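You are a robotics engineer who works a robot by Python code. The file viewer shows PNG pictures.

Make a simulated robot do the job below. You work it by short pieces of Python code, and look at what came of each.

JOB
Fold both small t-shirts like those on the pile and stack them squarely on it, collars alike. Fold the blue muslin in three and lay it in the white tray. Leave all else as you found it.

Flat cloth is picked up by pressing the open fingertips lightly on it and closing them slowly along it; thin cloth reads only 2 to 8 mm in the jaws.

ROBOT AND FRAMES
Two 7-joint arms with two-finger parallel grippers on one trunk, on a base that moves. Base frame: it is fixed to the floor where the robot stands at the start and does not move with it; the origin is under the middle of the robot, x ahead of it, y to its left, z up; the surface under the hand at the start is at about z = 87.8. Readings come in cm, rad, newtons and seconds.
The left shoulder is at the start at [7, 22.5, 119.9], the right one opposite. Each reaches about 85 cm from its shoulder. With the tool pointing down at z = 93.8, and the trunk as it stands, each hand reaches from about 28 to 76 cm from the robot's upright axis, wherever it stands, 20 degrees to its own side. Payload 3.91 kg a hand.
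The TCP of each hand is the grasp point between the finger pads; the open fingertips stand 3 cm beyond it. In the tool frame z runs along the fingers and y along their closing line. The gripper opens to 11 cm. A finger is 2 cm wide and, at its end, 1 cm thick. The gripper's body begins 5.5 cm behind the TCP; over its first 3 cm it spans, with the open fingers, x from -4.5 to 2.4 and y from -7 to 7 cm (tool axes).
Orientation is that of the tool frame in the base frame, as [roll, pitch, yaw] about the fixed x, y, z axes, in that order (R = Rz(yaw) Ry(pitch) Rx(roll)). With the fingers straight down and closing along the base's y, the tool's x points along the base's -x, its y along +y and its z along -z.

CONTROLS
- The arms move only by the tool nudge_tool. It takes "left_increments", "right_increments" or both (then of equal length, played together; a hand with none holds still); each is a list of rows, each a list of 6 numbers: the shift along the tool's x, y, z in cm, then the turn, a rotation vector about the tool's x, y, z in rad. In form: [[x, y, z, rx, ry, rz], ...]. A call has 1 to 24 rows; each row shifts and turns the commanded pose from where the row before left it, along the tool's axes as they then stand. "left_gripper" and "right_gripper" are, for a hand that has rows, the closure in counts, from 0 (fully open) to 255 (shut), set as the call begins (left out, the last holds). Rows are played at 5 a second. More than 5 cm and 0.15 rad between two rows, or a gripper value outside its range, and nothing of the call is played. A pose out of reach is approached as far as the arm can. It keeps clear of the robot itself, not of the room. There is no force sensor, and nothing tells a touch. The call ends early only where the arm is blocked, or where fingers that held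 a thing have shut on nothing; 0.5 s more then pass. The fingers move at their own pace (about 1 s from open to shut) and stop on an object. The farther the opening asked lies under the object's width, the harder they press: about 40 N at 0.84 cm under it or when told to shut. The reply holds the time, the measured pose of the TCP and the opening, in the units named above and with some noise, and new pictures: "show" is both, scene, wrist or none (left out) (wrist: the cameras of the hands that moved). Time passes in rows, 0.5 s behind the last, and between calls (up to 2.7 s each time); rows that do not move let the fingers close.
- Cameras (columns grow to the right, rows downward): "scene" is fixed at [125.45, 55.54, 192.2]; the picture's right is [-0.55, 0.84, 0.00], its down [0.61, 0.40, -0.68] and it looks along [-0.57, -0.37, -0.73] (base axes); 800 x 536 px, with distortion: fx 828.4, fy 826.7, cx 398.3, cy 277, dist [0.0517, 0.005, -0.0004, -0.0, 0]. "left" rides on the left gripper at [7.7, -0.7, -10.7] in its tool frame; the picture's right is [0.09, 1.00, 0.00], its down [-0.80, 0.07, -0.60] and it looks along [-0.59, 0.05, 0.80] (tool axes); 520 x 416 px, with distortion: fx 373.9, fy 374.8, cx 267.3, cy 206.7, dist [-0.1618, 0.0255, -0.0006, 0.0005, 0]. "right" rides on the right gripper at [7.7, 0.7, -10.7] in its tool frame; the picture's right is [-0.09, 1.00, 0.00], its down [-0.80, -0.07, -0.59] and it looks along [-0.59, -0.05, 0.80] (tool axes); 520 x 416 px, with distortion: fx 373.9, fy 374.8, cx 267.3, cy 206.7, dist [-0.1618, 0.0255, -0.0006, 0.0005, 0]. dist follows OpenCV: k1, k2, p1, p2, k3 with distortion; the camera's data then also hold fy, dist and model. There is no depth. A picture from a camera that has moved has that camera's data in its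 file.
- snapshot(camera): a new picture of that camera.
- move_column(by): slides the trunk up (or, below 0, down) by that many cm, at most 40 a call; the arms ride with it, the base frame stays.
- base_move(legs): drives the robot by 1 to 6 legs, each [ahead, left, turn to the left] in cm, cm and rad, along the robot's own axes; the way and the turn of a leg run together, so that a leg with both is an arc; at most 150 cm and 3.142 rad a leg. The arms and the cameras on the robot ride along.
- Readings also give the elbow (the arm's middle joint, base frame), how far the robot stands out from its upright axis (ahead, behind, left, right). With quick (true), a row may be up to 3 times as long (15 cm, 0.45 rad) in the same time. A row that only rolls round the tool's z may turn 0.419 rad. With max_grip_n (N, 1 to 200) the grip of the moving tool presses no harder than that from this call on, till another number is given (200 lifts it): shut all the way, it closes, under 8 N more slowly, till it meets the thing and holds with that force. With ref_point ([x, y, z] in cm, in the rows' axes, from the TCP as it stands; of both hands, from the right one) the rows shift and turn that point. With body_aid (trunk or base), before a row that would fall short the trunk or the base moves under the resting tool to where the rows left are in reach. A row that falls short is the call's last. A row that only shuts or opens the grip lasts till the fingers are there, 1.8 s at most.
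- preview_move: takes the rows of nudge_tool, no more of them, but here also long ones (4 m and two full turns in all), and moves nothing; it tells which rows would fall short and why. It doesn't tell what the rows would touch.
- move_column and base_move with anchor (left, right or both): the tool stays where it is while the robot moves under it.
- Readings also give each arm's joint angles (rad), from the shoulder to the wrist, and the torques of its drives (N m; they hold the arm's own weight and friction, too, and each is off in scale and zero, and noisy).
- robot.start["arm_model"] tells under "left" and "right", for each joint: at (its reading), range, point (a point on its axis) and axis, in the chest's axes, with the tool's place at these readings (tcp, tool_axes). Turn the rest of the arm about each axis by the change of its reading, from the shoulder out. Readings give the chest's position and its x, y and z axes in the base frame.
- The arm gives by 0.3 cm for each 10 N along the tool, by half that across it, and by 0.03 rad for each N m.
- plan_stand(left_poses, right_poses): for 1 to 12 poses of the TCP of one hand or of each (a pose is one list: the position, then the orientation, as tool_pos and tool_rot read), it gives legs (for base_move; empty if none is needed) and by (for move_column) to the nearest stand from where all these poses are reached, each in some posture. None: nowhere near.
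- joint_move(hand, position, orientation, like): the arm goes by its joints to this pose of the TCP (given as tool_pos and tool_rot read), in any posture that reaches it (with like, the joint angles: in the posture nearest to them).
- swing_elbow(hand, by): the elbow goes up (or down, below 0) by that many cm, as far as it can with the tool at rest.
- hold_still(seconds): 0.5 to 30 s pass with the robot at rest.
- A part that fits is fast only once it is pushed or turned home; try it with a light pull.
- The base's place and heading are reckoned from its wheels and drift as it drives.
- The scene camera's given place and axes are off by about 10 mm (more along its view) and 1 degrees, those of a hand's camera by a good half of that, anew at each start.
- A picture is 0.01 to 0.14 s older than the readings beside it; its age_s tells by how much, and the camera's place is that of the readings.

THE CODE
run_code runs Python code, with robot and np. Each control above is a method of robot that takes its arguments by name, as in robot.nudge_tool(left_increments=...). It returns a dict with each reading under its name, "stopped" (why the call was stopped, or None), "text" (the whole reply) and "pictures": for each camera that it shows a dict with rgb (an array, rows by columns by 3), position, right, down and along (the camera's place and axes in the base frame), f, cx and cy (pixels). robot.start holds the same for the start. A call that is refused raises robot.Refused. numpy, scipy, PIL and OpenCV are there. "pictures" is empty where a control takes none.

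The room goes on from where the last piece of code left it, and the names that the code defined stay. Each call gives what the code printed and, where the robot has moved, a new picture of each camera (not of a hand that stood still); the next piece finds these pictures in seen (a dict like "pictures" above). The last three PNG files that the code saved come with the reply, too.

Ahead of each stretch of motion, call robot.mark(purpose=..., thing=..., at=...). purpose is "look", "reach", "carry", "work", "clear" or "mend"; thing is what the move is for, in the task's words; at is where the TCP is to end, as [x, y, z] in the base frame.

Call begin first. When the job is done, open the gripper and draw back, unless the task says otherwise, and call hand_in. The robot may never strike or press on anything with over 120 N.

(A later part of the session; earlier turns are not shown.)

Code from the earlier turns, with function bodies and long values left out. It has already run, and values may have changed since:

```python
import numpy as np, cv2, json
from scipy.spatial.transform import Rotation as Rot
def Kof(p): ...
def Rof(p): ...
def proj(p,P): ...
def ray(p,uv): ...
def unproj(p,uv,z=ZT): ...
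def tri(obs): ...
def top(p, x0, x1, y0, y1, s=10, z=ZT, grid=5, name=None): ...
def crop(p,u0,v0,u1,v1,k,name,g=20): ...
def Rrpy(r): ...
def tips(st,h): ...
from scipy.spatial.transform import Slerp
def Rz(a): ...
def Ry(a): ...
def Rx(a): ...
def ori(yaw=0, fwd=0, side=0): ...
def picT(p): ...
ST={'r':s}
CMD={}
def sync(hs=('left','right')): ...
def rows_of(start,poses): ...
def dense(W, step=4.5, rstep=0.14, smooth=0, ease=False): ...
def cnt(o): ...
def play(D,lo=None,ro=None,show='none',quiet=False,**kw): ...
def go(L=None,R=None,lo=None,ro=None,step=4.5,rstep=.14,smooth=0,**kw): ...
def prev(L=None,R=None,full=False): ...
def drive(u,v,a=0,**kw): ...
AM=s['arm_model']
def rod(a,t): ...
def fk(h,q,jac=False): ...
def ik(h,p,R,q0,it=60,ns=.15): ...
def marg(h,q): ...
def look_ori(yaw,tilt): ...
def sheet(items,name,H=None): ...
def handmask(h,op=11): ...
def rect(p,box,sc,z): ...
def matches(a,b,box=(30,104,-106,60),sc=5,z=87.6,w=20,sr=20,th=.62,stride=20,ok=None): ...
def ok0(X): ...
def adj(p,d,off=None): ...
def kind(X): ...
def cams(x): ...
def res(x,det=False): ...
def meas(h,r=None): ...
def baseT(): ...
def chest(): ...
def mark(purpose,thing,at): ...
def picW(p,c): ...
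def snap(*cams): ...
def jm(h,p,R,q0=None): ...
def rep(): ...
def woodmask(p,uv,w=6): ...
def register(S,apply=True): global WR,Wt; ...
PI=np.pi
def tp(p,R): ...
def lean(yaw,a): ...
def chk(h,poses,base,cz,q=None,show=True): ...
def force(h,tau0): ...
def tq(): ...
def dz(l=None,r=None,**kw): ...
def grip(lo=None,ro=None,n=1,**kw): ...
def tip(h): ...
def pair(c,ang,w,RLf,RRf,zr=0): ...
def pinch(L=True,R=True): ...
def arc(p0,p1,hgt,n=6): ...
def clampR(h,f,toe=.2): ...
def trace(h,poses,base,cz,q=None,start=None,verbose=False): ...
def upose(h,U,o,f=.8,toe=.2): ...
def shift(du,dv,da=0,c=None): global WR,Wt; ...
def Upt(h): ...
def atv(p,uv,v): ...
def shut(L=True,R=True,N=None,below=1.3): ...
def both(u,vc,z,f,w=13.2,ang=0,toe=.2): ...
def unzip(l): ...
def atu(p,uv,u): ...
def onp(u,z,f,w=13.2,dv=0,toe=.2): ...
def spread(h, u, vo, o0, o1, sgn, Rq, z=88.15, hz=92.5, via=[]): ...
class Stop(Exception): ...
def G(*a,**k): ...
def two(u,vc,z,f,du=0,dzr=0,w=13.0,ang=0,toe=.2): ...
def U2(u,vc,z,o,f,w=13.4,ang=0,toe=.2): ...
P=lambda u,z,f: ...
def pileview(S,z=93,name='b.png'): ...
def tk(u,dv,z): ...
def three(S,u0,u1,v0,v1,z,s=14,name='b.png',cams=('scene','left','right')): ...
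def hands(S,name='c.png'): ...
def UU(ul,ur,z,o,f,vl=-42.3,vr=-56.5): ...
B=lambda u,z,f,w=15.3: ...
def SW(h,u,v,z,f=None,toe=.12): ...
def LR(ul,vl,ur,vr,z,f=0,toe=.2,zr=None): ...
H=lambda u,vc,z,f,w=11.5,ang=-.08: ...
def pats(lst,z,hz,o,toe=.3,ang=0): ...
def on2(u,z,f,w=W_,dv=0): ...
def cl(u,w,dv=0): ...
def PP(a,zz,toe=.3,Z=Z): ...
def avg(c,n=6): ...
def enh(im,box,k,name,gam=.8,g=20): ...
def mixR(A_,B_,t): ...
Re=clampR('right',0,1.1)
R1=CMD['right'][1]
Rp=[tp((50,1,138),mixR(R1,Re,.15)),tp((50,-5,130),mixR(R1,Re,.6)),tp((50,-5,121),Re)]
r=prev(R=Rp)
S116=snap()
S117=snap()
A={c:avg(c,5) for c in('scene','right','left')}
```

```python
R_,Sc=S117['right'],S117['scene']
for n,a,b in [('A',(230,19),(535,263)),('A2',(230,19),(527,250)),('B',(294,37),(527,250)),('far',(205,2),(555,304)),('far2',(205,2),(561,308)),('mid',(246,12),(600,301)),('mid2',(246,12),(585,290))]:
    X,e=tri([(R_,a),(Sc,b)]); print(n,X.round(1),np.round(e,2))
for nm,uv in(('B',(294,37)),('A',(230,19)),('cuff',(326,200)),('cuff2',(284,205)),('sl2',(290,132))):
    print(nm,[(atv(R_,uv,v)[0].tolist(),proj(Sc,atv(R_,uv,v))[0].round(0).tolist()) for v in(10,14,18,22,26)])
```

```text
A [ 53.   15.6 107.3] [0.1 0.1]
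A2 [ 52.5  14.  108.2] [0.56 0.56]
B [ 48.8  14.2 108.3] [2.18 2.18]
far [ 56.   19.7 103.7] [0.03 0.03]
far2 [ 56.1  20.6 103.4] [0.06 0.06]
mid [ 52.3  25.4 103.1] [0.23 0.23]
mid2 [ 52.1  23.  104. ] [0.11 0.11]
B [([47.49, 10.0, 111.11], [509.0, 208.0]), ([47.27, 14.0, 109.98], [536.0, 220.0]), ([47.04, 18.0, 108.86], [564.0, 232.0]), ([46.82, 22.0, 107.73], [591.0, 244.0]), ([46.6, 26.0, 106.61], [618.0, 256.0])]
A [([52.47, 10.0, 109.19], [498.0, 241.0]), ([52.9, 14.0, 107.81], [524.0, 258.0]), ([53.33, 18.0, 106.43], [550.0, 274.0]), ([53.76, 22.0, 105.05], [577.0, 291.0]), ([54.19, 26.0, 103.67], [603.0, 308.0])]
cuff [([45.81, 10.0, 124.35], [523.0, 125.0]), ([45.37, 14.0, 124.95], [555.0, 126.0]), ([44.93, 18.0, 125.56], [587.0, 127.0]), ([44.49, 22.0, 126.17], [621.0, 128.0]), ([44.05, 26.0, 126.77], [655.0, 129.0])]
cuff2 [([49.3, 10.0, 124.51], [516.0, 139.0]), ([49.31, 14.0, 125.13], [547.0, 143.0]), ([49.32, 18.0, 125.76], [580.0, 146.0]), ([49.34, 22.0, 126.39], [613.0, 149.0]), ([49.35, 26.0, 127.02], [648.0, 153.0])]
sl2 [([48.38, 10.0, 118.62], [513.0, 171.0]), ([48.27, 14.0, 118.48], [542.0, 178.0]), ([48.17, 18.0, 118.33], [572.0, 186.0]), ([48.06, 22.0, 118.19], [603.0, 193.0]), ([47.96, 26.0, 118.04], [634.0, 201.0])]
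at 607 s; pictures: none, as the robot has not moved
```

```python
def aim(d,x):
    z=np.array(d,float);z/=np.linalg.norm(z);x=np.array(x,float);x=x-z*(x@z);x/=np.linalg.norm(x);return np.c_[x,np.cross(z,x),z]
def dirv(az,el): return np.array([np.cos(az)*np.cos(el),np.sin(az)*np.cos(el),np.sin(el)])
RL0=CMD['left'][1]
for yw,pt in((1.1,(54,20,142)),(.9,(53,20,142)),(.7,(52,20,142))):
    r=prev(L=[tp(pt,Rz(yw/2)@RL0),tp(pt,Rz(yw)@RL0)])
R1=CMD['right'][1]
for az in(1.35,1.1):
  for sg in(1,-1):
    Re=aim(dirv(az,.3),(0,0,1)); Rh=aim(dirv(az,-.1),(sg,0,0))
    print(az,sg,end=' '); r=prev(R=[tp((52,-3,117),Rh),tp((53,2,111),Re),tp((57,16,115),Re)])
```

```text
every row is in reach
every row is in reach
every row is in reach
1.35 1 every row is in reach
1.35 -1 right hand would fall short: row 2, 3 (row 2: joint 5, 7 at its end (1 is at the shoulder); short by 3.1 cm and 0.576 rad; another posture of the arm reaches the last pose; with body_aid the robot looks for a place from which the rows are in reach)
1.1 1 every row is in reach
1.1 -1 right hand would fall short: row 2, 3 (row 2: joint 5, 7 at its end (1 is at the shoulder); short by 3.5 cm and 0.681 rad; another posture of the arm reaches the last pose; with body_aid the robot looks for a place from which the rows are in reach)
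at 607 s; pictures: scene
```

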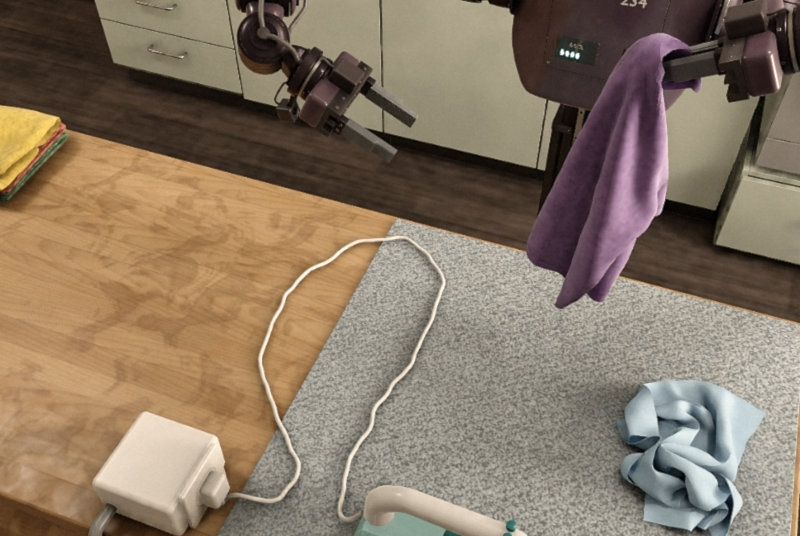

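```python
Re=aim(dirv(1.22,.3),(0,0,1)); Rh=aim(dirv(1.35,-.1),(1,0,0))
Rp=[tp((51,-3,116),Rh),tp((52.5,2.3,110.5),Re)]
Lp=[tp((51.5,21.5,141),Rz(.55)@RL0),tp((52,20,143),Rz(1.0)@RL0)]
r=prev(L=Lp,R=Rp); assert 'every row' in r['text']
mark('reach','purple t-shirt',Rp[-1][0])
G(L=Lp,R=Rp,ro=6,smooth=1); rep()
robot.hold_still(seconds=1.0)
S118=snap(); A={c:avg(c,3) for c in('scene','right')}
enh(A['scene'],(480,120,680,320),5,'a.png'); enh(A['right'],(100,0,440,300),4,'b.png',.6)
```

```text
every row is in reach
left tcp [ 49.7   21.26 144.34] tip [ 51.95  19.81 142.98] err [-0.05 -0.18 -0.02] 0.003 open 0.48 q [ 2.62  0.91 -1.57  2.14 -1.1   0.19  2.56]
right tcp [ 51.57  -0.3  109.64] tip [ 52.56   2.39 110.53] err [0.06 0.09 0.03] 0.003 open 5.95 q [ 1.26  1.23 -2.14  1.88  0.92  0.72 -1.76]
t 612.8 base [ 6.39  14.768  0.004] chest z 127.93 stopped None
at 614 s; pictures: scene, right, left, a.png, b.png
```

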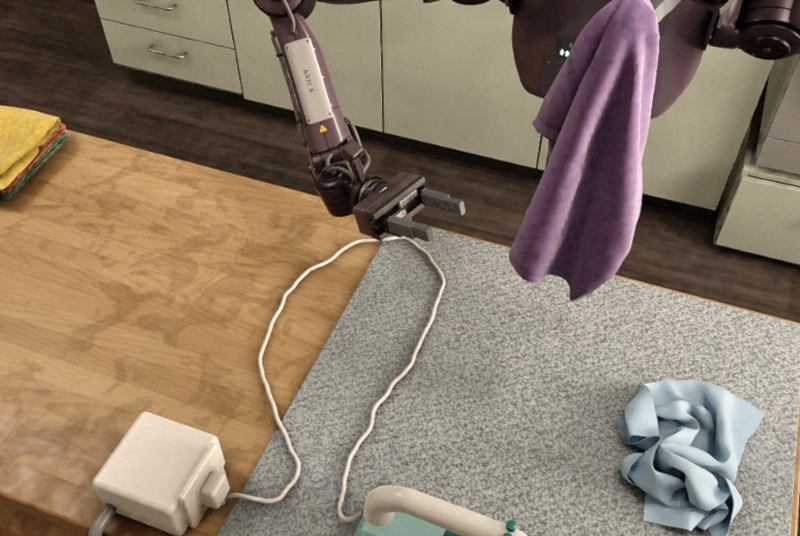

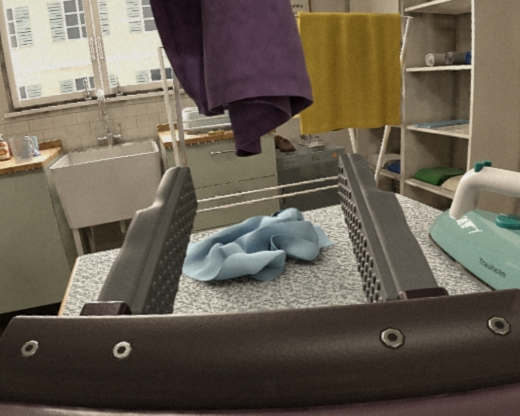

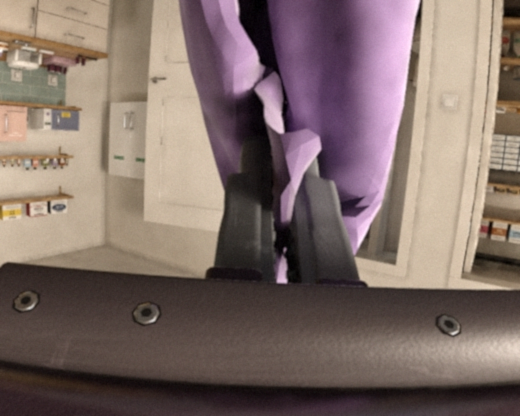

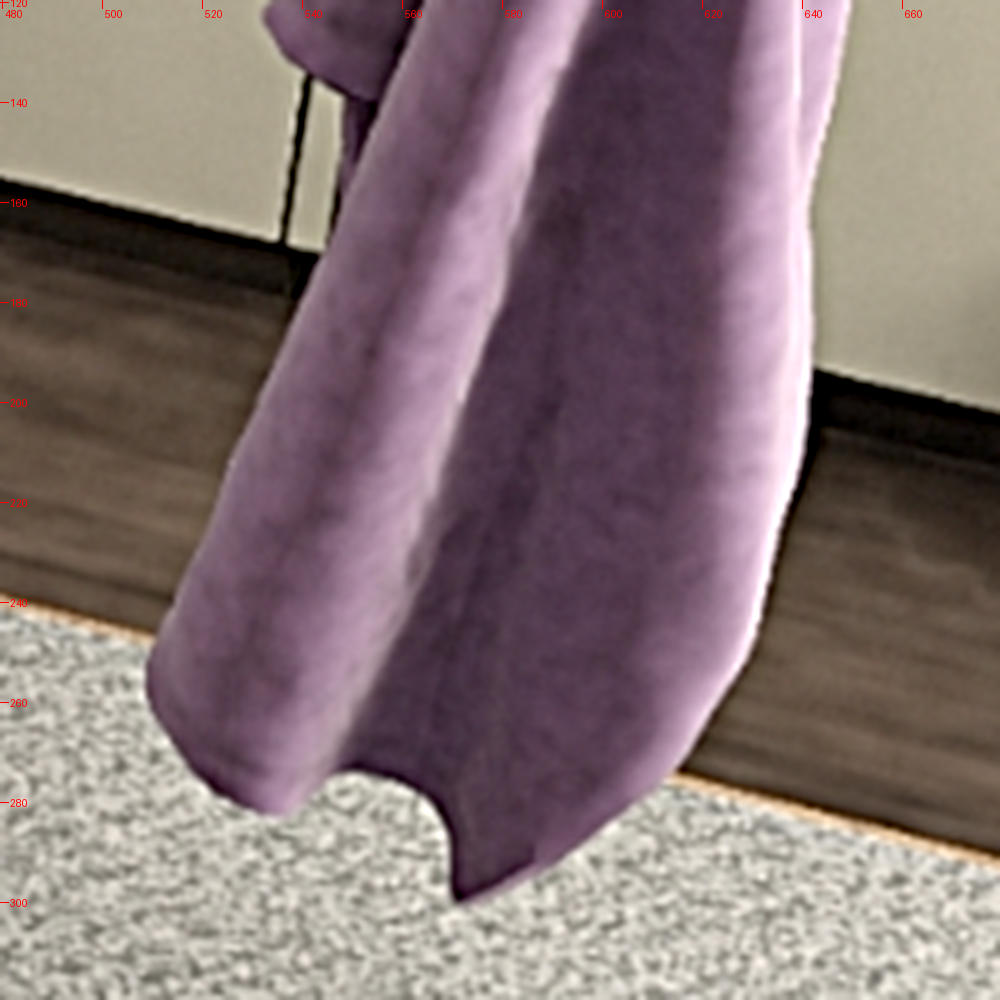

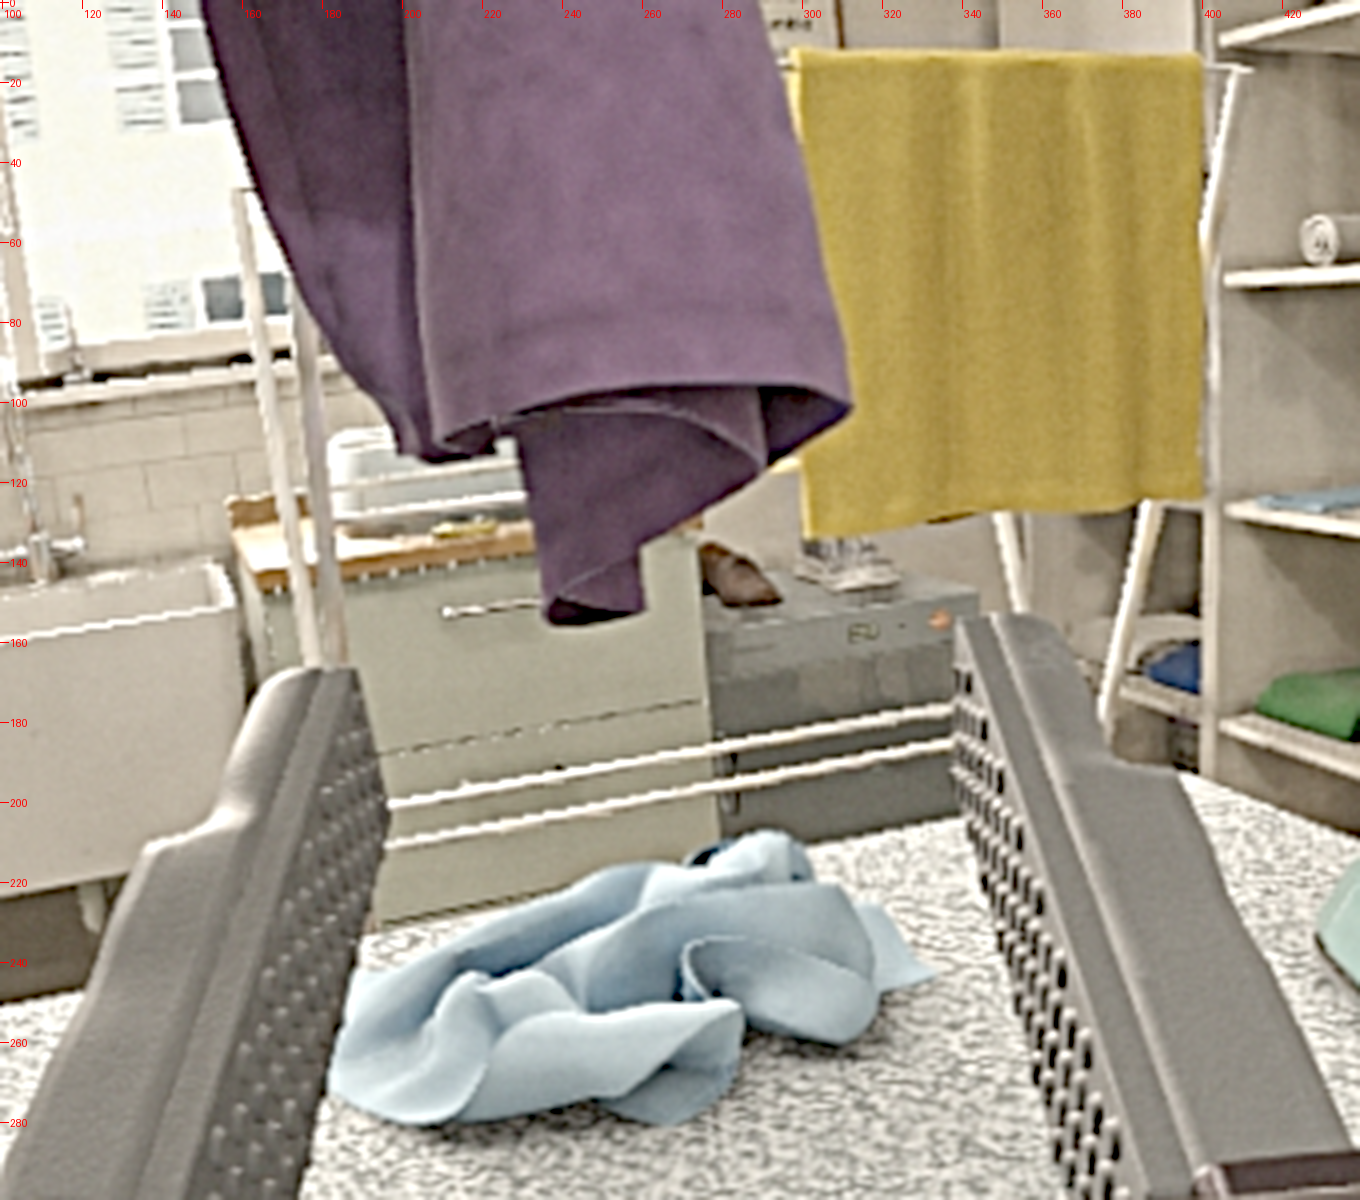

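```python
R_,Sc=S118['right'],S118['scene']
print(R_['position'])
for n,a,b in [('A',(312,100),(535,282)),('mid',(270,96),(510,259)),('mid',(250,97),(509,255)),('far',(237,153),(571,299)),('far',(260,152),(571,299))]:
    X,e=tri([(R_,a),(Sc,b)]); print(n,X.round(1),np.round(e,2))
for nm,uv in(('B',(209,112)),('B1',(230,101)),('B2',(250,97)),('B3',(280,96)),('A',(312,100))):
    print(nm,[(atv(R_,uv,v)[0].tolist(),proj(Sc,atv(R_,uv,v))[0].round(0).tolist()) for v in(11,13,15,17)])
```

```text
[ 47.98712999 -12.14876315 114.45714973]
A [ 61.6  17.2 112.9] [0.15 0.15]
mid [ 57.5  13.3 113. ] [0.94 0.94]
mid [ 56.2  13.  112.8] [1.29 1.29]
far [ 56.7  22.  107.7] [0.93 0.93]
far [ 58.2  21.8 108.1] [0.04 0.04]
B [([51.93, 11.0, 113.08], [509.0, 220.0]), ([52.27, 13.0, 112.97], [522.0, 226.0]), ([52.61, 15.0, 112.85], [536.0, 232.0]), ([52.95, 17.0, 112.73], [550.0, 238.0])]
B1 [([53.31, 11.0, 113.6], [506.0, 224.0]), ([53.77, 13.0, 113.53], [520.0, 230.0]), ([54.23, 15.0, 113.45], [533.0, 237.0]), ([54.69, 17.0, 113.38], [547.0, 243.0])]
B2 [([54.62, 11.0, 113.71], [503.0, 230.0]), ([55.19, 13.0, 113.65], [517.0, 237.0]), ([55.76, 15.0, 113.58], [530.0, 244.0]), ([56.34, 17.0, 113.52], [544.0, 251.0])]
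B3 [([56.62, 11.0, 113.59], [499.0, 240.0]), ([57.36, 13.0, 113.51], [512.0, 248.0]), ([58.11, 15.0, 113.44], [526.0, 257.0]), ([58.85, 17.0, 113.36], [539.0, 265.0])]
A [([58.86, 11.0, 113.13], [494.0, 254.0]), ([59.79, 13.0, 113.02], [507.0, 264.0]), ([60.73, 15.0, 112.91], [520.0, 273.0]), ([61.67, 17.0, 112.79], [533.0, 283.0])]
at 614 s; pictures: none, as the robot has not moved
```

```python
for yw,pt in((1.7,(59,22,142)),(1.6,(58,21,142)),(1.8,(60,24,142))):
    print(yw,end=' ');r=prev(L=[tp(pt,Rz(yw)@RL0)])
    trace('left',[tp(pt,Rz(yw)@RL0)],baseT(),128,verbose=True)
for az,el in((.55,.3),(.4,.4),(.6,.55),(.3,.3)):
    Re=aim(dirv(az,el),(0,0,1)); B=np.array([62.5,18.6,113])
    print(az,el,end=' '); r=prev(R=[tp(B-9*Re[:,2],Re),tp(B+3*Re[:,2],Re)])
    trace('right',[tp(B-9*Re[:,2],Re),tp(B+3*Re[:,2],Re)],baseT(),128,verbose=True)
```

```text
1.7 left hand would fall short: row 1 (row 1: joint 5, 7 at its end (1 is at the shoulder); short by 0.9 cm and 0.105 rad; the last pose is in reach with the trunk moved by -5.0 cm; with body_aid the robot looks for a place from which the rows are in reach)
left X4(j5)[ 2.7  0.4 -1.8  1.8 -1.4 -0.   3. ]
1.6 every row is in reach
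left X2(j5)[ 2.7  0.4 -1.7  1.9 -1.4 -0.   3. ]
1.8 left hand would fall short: row 1 (row 1: joint 5, 7 at its end (1 is at the shoulder); short by 1.6 cm and 0.192 rad; the last pose is in reach with the trunk moved by -5.0 cm; with body_aid the robot looks for a place from which the rows are in reach)
left X6(j5)[ 2.7  0.3 -1.9  1.8 -1.4 -0.   3. ]
0.55 0.3 every row is in reach
right 0.37(j5)[ 0.7  0.8 -1.7  2.1  1.1 -0.1 -2.6] 0.57(j7)[ 0.8  0.6 -1.5  1.8  0.8 -0.2 -2.4]
0.4 0.4 every row is in reach
right 0.25(j7)[ 0.5  0.6 -1.6  1.9  1.2  0.  -2.8] 0.35(j7)[ 0.6  0.4 -1.4  1.7  1.  -0.1 -2.7]
0.6 0.55 every row is in reach
right 0.31(j5)[ 0.6  0.6 -1.6  1.8  1.2  0.3 -2.4] 0.57(j5)[ 0.7  0.4 -1.4  1.6  0.9  0.2 -2.4]
0.3 0.3 every row is in reach
right 0.05(j7)[ 0.4  0.5 -1.5  2.   1.2 -0.1 -3. ] 0.21(j7)[ 0.6  0.4 -1.3  1.8  1.  -0.3 -2.8]
at 614 s; pictures: scene
```

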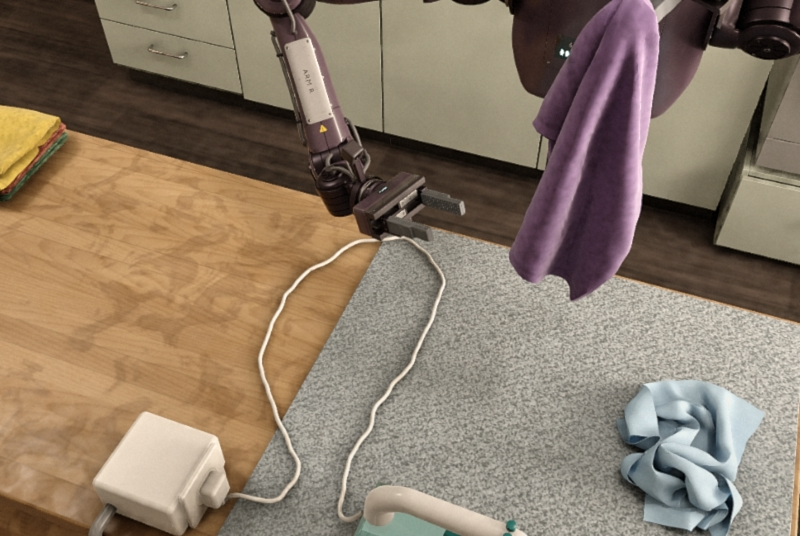

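```python
Lp=[tp((59,20,143),Rz(1.5)@RL0)]
Re=aim(dirv(.42,.4),(0,0,1)); B=np.array([59,20,113])+Rz(.5)@[.6,-4.8,0]; print(B)
Rp=[tp(B-8.5*dirv(.42,0)+[0,0,-.5],Re)]
r=prev(L=Lp,R=Rp); assert 'every row' in r['text']
mark('reach','purple t-shirt',Rp[-1][0])
G(L=Lp,R=Rp,ro=4.5,step=3,rstep=.1); rep()
robot.hold_still(seconds=0.8)
S119=snap(); A={c:avg(c,3) for c in('scene','right')}
enh(A['scene'],(480,160,680,360),5,'a.png'); enh(A['right'],(100,0,440,300),4,'b.png',.6)
```

```text
[ 61.82779212  16.07525903 113.        ]
every row is in reach
left tcp [ 56.25  20.01 144.39] tip [ 58.92  19.81 143.03] err [-0.08 -0.18  0.03] 0.005 open 0.48 q [ 2.66  0.48 -1.7   1.87 -1.38 -0.04  2.92]
right tcp [ 51.62  11.61 111.37] tip [ 54.14  12.74 112.54] err [0.08 0.13 0.04] 0.002 open 4.45 q [ 0.72  0.7  -1.79  2.08  1.33 -0.09 -2.71]
t 616.2 base [ 6.39  14.768  0.004] chest z 128.01 stopped None
at 618 s; pictures: scene, right, left, a.png, b.png
```

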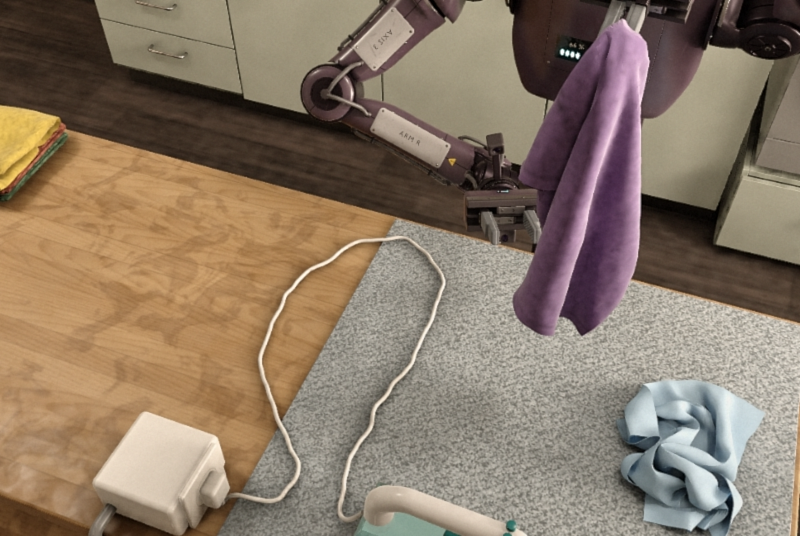

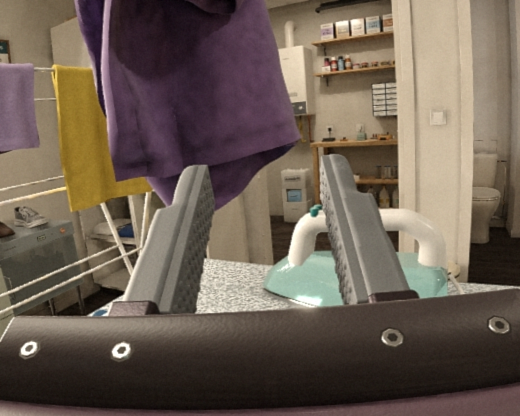

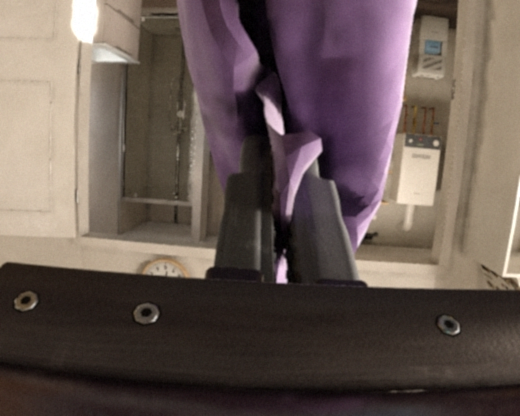

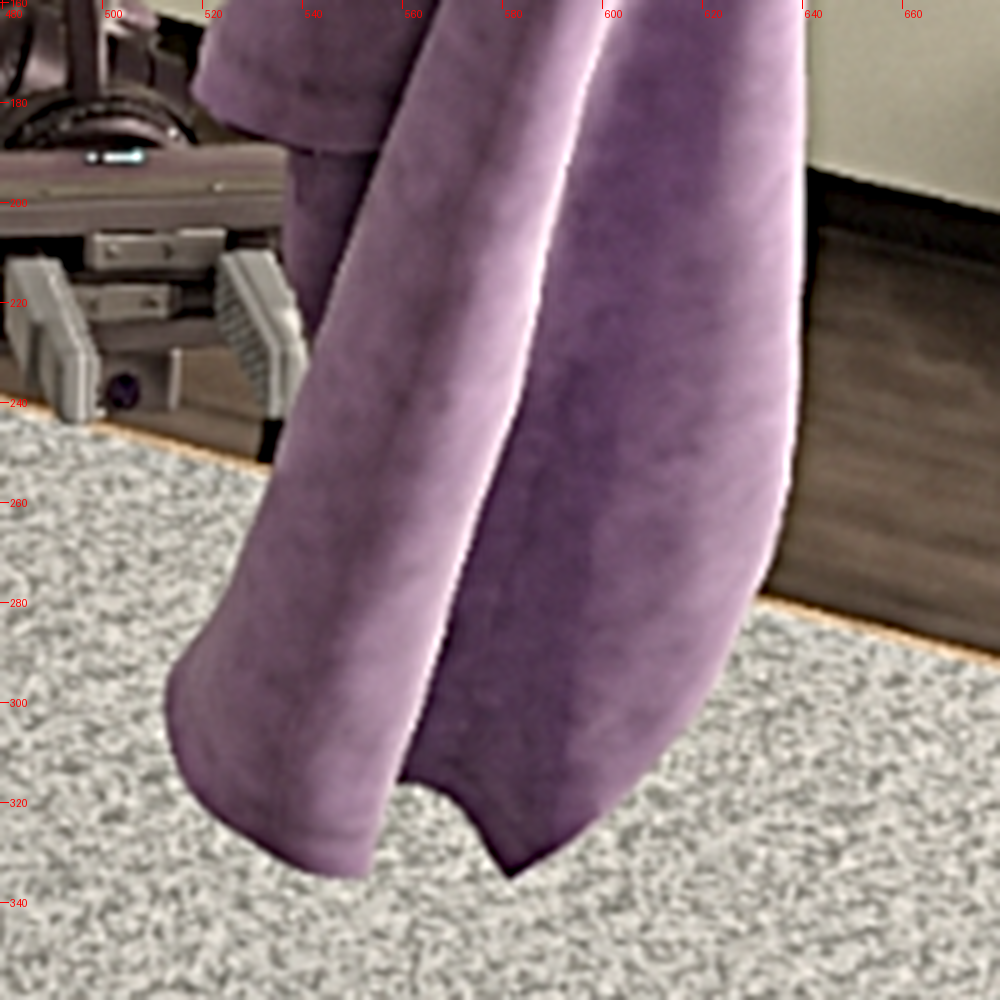

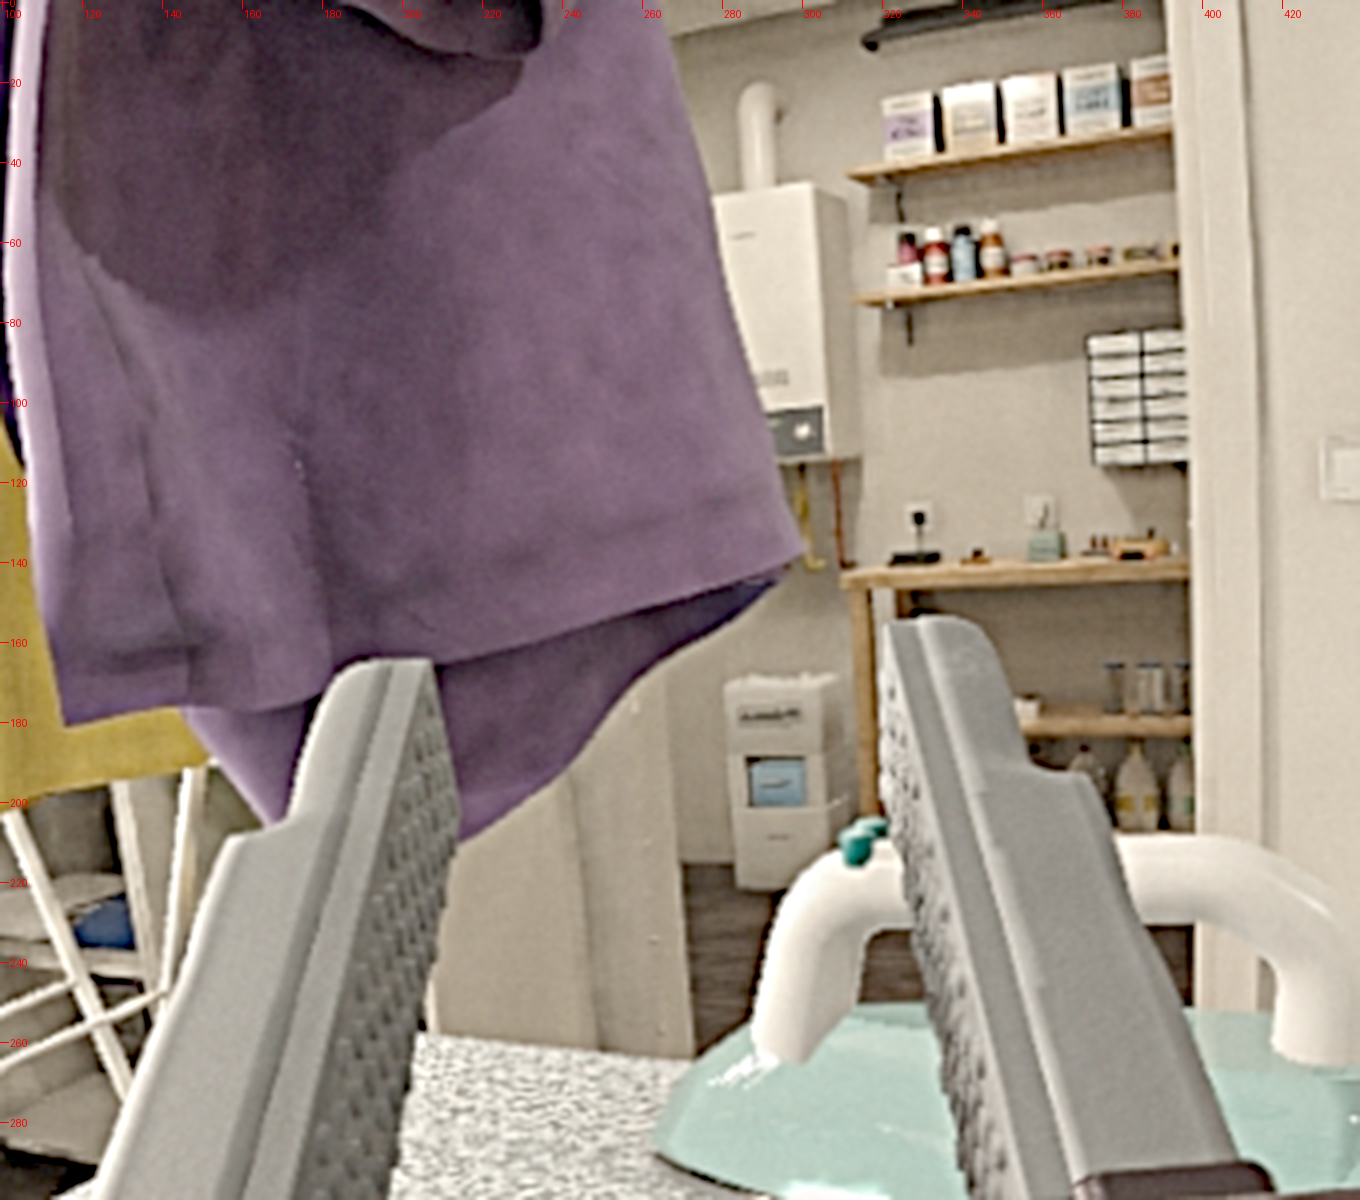

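```python
def moved(p,c0,c1,da):
    q=dict(p);Z=Rz(da);q['position']=Z@(p['position']-c0)+c1
    for k in('right','down','along'): q[k]=Z@p[k]
    return q
c1=np.array([58.92,19.81,143.03])
Ra_=moved(S118['right'],np.array([51.95,19.81,142.98]),c1,.5); Rb_=moved(S117['right'],np.array([50.43,23.61,138.52]),c1,1.5); Sb_=moved(S117['scene'],np.array([50.43,23.61,138.52]),c1,1.5)
Rn=S119['right']
X,e=tri([(Rn,(116,180)),(Ra_,(209,112))]);print(X.round(1),e, proj(Rb_,X))
X,e=tri([(Rn,(116,180)),(Rb_,(294,37))]);print(X.round(1),e)
X,e=tri([(Rn,(300,138)),(S119['scene'],(513,302))]);print(X.round(1),e)
for uv in[(116,180),(146,176),(175,176),(210,165),(250,153),(300,138)]:
    print(uv,[atu(Rn,uv,u)[0].tolist() for u in(57,59,61,63,65)])
for uv in[(209,112),(230,101),(250,97),(280,96),(312,100)]:
    print(uv,[atu(Ra_,uv,u)[0].tolist() for u in(59,61,63,65,67)])
```

```text
[ 58.2  26.5 112.1] [0.13201361491712904, 0.13201361491713218] [[207.9811615  50.8899556]]
[ 51.   16.9 111.5] [1.9231156982889612, 1.9231156982889779]
[ 66.2  15.7 113.6] [0.03901706657483005, 0.039017066574837216]
(116, 180) [[57.0, 25.1, 112.18], [59.0, 27.44, 111.84], [61.0, 29.77, 111.51], [63.0, 32.11, 111.17], [65.0, 34.45, 110.83]]
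(146, 176) [[57.0, 22.32, 112.39], [59.0, 24.32, 112.08], [61.0, 26.33, 111.77], [63.0, 28.33, 111.46], [65.0, 30.34, 111.15]]
(175, 176) [[57.0, 20.0, 112.35], [59.0, 21.73, 112.03], [61.0, 23.45, 111.72], [63.0, 25.18, 111.41], [65.0, 26.91, 111.09]]
(210, 165) [[57.0, 17.43, 112.91], [59.0, 18.85, 112.67], [61.0, 20.27, 112.42], [63.0, 21.69, 112.17], [65.0, 23.11, 111.93]]
(250, 153) [[57.0, 14.88, 113.46], [59.0, 16.0, 113.28], [61.0, 17.11, 113.1], [63.0, 18.23, 112.92], [65.0, 19.34, 112.73]]
(300, 138) [[57.0, 12.11, 114.07], [59.0, 12.9, 113.96], [61.0, 13.68, 113.85], [63.0, 14.46, 113.74], [65.0, 15.24, 113.63]]
(209, 112) [[59.0, 24.07, 112.39], [61.0, 18.25, 112.75], [63.0, 12.44, 113.11], [65.0, 6.62, 113.47], [67.0, 0.81, 113.83]]
(230, 101) [[59.0, 31.75, 112.94], [61.0, 24.63, 113.2], [63.0, 17.51, 113.47], [65.0, 10.39, 113.74], [67.0, 3.27, 114.0]]
(250, 97) [[59.0, 42.21, 112.85], [61.0, 33.31, 113.13], [63.0, 24.41, 113.41], [65.0, 15.51, 113.69], [67.0, 6.61, 113.98]]
(280, 96) [[59.0, 71.48, 111.61], [61.0, 57.61, 112.1], [63.0, 43.73, 112.59], [65.0, 29.85, 113.09], [67.0, 15.98, 113.58]]
(312, 100) [[59.0, 182.27, 104.53], [61.0, 149.56, 106.23], [63.0, 116.85, 107.92], [65.0, 84.14, 109.62], [67.0, 51.43, 111.32]]
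at 618 s; pictures: none, as the robot has not moved
```

```python
print(proj(Sb_,(58.2,26.5,112.1)))
def joints_pos(h,q):
    # world positions of each joint point
    m=AM[h];c,C=chest();T=np.eye(3);t=np.zeros(3);out=[]
    for i,j in enumerate(robot.start['arm_model'][h]['joints'] if 'joints' in robot.start['arm_model'][h] else []):
        pass
    return out
print(list(AM['right'].keys()))
for dz in(0,7):
  for el in(.7,.85,1.0):
    az=.7;Re=aim(dirv(az,el),dirv(az-PI/2,0)); g=np.array([60.3,26.3,113.8+dz])
    P=[tp(g-[2.5,2,7],Re),tp(g,Re)]
    print(dz,el,end=' '); r=prev(R=P)
    trace('right',P,baseT(),128,verbose=True)
for pt,toe in(((60,20,150),1.1),((60,20,150),1.3),((62,18,150),1.1)):
    print(pt,toe,end=' ');r=prev(L=[tp(pt,Rz(1.5)@clampR('left',0,toe))])
```

```text
[[595.06968708 301.30897149]]
['at', 'range', 'point', 'axis', 'slides', 'tcp', 'tool_axes', 'A', 'P', 'lim', 'Rt']
0 0.7 every row is in reach
right 0.61(j2)[ 0.3  0.2 -1.1  1.4  0.7  0.7 -1. ] 0.60(j2)[ 0.4  0.2 -1.1  1.5  0.6  0.5 -1.1]
0 0.85 every row is in reach
right 0.47(j2)[ 0.3  0.1 -1.   1.2  0.7  1.  -1. ] 0.48(j2)[ 0.4  0.1 -1.   1.3  0.7  0.8 -1. ]
0 1.0 every row is in reach
right 0.31(j2)[ 0.3 -0.1 -0.9  1.   0.7  1.2 -1. ] 0.34(j2)[ 0.4 -0.1 -0.9  1.1  0.7  1.  -1. ]
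7 0.7 every row is in reach
right 0.70(j2)[ 0.4  0.3 -1.2  1.6  0.7  0.5 -1.1] 0.65(j2)[ 0.5  0.2 -1.1  1.7  0.6  0.3 -1.1]
7 0.85 every row is in reach
right 0.58(j2)[ 0.3  0.2 -1.1  1.5  0.7  0.7 -1. ] 0.55(j2)[ 0.5  0.1 -1.1  1.5  0.7  0.6 -1.1]
7 1.0 every row is in reach
right 0.44(j2)[ 0.3  0.  -1.   1.3  0.7  1.  -1. ] 0.42(j2)[ 0.4  0.  -1.   1.4  0.7  0.8 -1. ]
(60, 20, 150) 1.1 every row is in reach
(60, 20, 150) 1.3 every row is in reach
(62, 18, 150) 1.1 every row is in reach
at 618 s; pictures: scene
```

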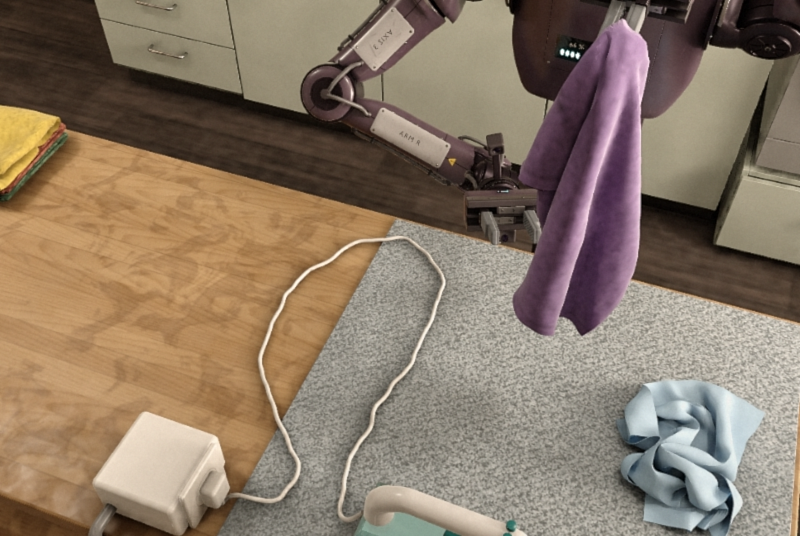

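```python
m=AM['right'];print(np.linalg.norm(np.array(m['P'])-np.array(m['tcp']),axis=1).round(1))
Lp=[tp((60,18,152),Rz(1.5)@RL0)]
H1=np.array([58.2,26.5,112.1])+[1,-2,9]
az=.7;el=.9;Re=aim(dirv(az,el),dirv(az-PI/2,0))
t_=dirv(-.87,0); gh=H1+1.5*t_
pre=gh-[0,0,4]-1.5*dirv(az,0)
Rp=[tp((54,16,113),mixR(CMD['right'][1],Re,.6)),tp(pre,Re)]
print(pre, 'wrist', (Rp[-1][0]-Re[:,2]*np.linalg.norm(np.array(m['P'][5])-m['tcp'])).round(1))
r=prev(L=Lp*2,R=Rp); assert 'every row' in r['text']
mark('reach','purple t-shirt',Rp[-1][0])
G(L=Lp*2,R=Rp,ro=5,step=3,rstep=.13); rep(); print(ST['r']['right_elbow'] if 'right_elbow' in ST['r'] else [k for k in ST['r']])
robot.hold_still(seconds=0.8)
S120=snap(); A={c:avg(c,3) for c in('scene','right')}
enh(A['scene'],(460,120,660,340),5,'a.png'); enh(A['right'],(60,0,460,300),3,'b.png',.6)
```

```text
[30.3 35.1 36.2 44.8 24.1 19.  13.5]
[ 59.01997654  22.38718006 117.1       ] wrist [48.6 13.6 99.9]
every row is in reach
left tcp [ 57.24  17.99 153.45] tip [ 59.9   17.79 152.09] err [-0.1  -0.2   0.09] 0.007 open 0.48 q [ 2.74  0.32 -1.69  1.5  -1.41  0.09  2.72]
right tcp [ 57.64  21.33 114.79] tip [ 59.05  22.54 117.14] err [0.05 0.14 0.04] 0.006 open 4.96 q [ 0.61  0.26 -1.39  1.43  1.12  0.55 -0.77]
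t 621.5 base [ 6.39  14.768  0.004] chest z 128.02 stopped None
[30.8, -5.5, 104.1]
at 622 s; pictures: scene, right, left, a.png, b.png
```

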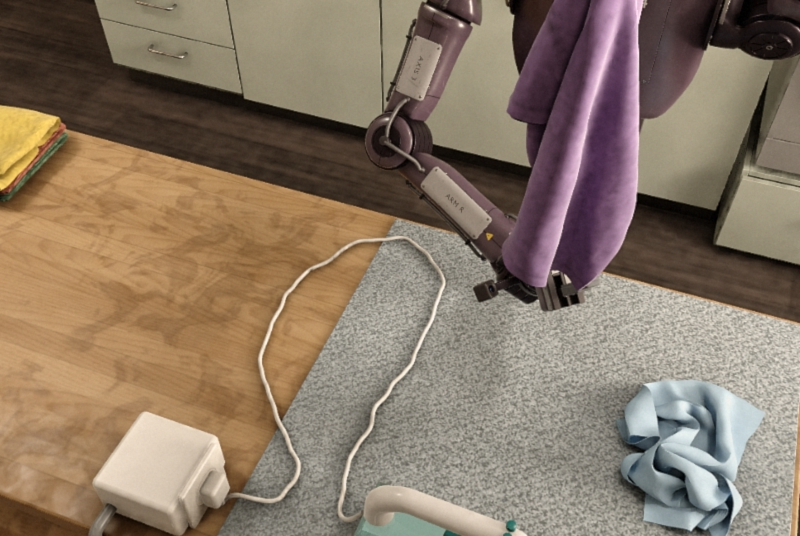

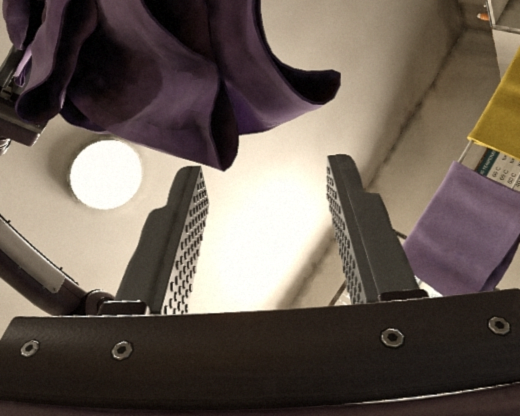

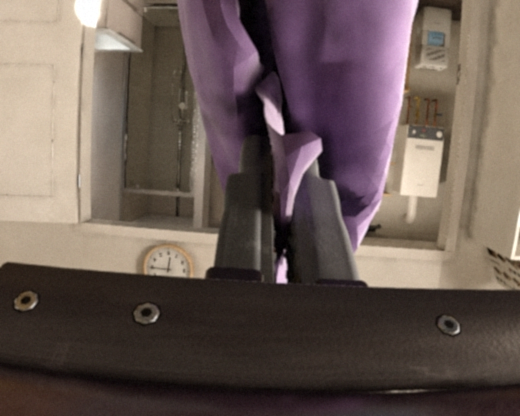

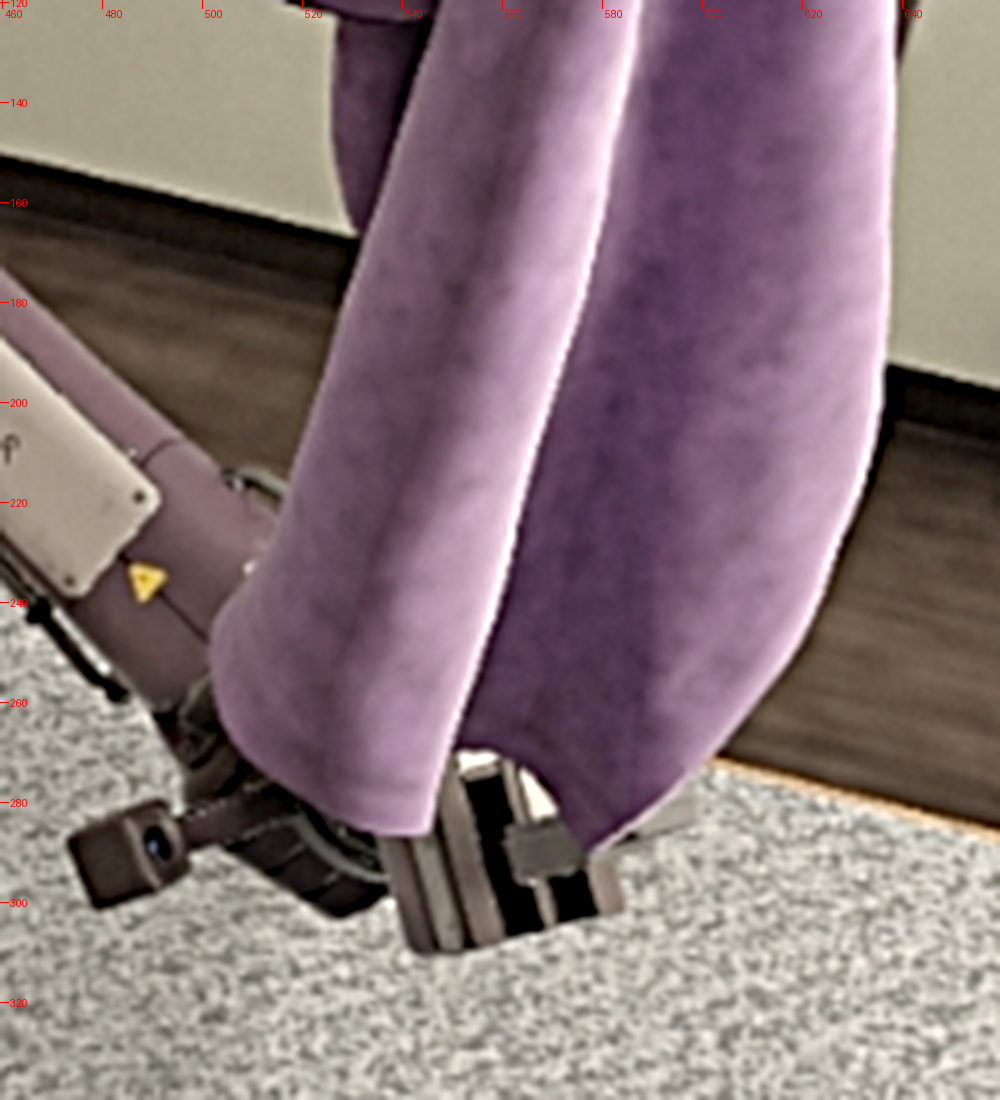

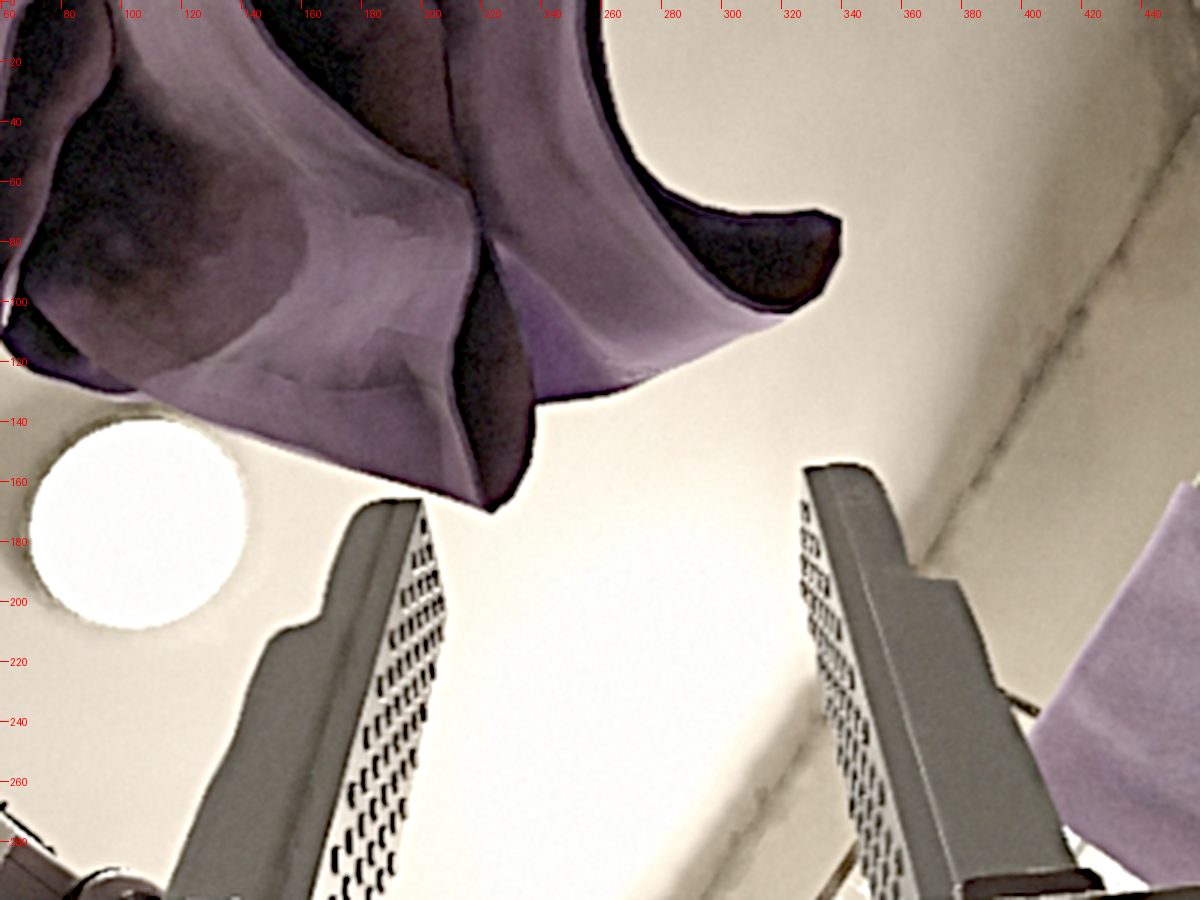

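```python
c2=np.array([59.9,17.79,152.09])
Rq=moved(S119['right'],c1,c2,0); Rn=S120['right']
X,e=tri([(Rn,(223,170)),(Rq,(116,180))]);print('H1',X.round(2),np.round(e,2)); H1=X
X2,e=tri([(Rn,(212,125)),(Rq,(146,176))]);print(X2.round(2),np.round(e,2))
X3,e=tri([(Rn,(218,70)),(Rq,(175,176))]);print(X3.round(2),np.round(e,2))
X4,e=tri([(Rn,(338,75)),(S120['scene'],(577,289))]);print('H2',X4.round(2),np.round(e,2))
for uv in[(223,170),(210,125),(237,135),(219,75),(160,25),(208,0),(265,50),(300,100)]: print(uv,unproj(Rn,uv,H1[2]).round(1),unproj(Rn,uv,H1[2]-3).round(1))
```

```text
H1 [ 58.36  23.59 121.14] [0.05 0.05]
[ 59.74  21.82 121.26] [0.18 0.18]
[ 61.69  20.56 121.01] [0.49 0.49]
H2 [ 64.39  22.6  116.92] [0.04 0.04]
(223, 170) [[ 58.3  23.6 121.1]] [[ 58.4  21.2 118.1]]
(210, 125) [[ 59.8  21.5 121.1]] [[ 59.5  19.4 118.1]]
(237, 135) [[ 60.2  23.2 121.1]] [[ 59.9  20.8 118.1]]
(219, 75) [[ 61.9  20.4 121.1]] [[ 61.2  18.6 118.1]]
(160, 25) [[ 61.8  16.8 121.1]] [[ 61.2  15.7 118.1]]
(208, 0) [[ 64.   17.9 121.1]] [[ 62.9  16.6 118.1]]
(265, 50) [[ 64.3  21.7 121.1]] [[ 63.1  19.6 118.1]]
(300, 100) [[ 63.9  25.5 121.1]] [[ 62.8  22.7 118.1]]
at 622 s; pictures: none, as the robot has not moved
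```

```python
Rp=[tp((59.5,22.5,120.6),Re),tp((60.6,23.35,123.2),Re)]
mark('reach','purple t-shirt',Rp[-1][0])
G(R=Rp,ro=4.3,step=2,smooth=0)
S121=snap('right')
shut(L=False,N=25,below=.1)
enh(S121['right']['rgb'],(60,0,460,300),3,'b.png',.6)
```

```text
left tcp [ 57.22  17.99 153.46] tip [ 59.89  17.78 152.1 ] err [-0.11 -0.2   0.1 ] 0.007 open 0.48 q [ 2.74  0.32 -1.69  1.5  -1.41  0.09  2.72]
right tcp [ 59.19  22.29 120.92] tip [ 60.6   23.5  123.27] err [0.01 0.14 0.07] 0.004 open 0.27 q [ 0.72  0.27 -1.38  1.53  1.04  0.4  -0.82]
t 627.3 base [ 6.39  14.768  0.004] chest z 128.05 stopped None
at 627 s; pictures: scene, right, b.png
```

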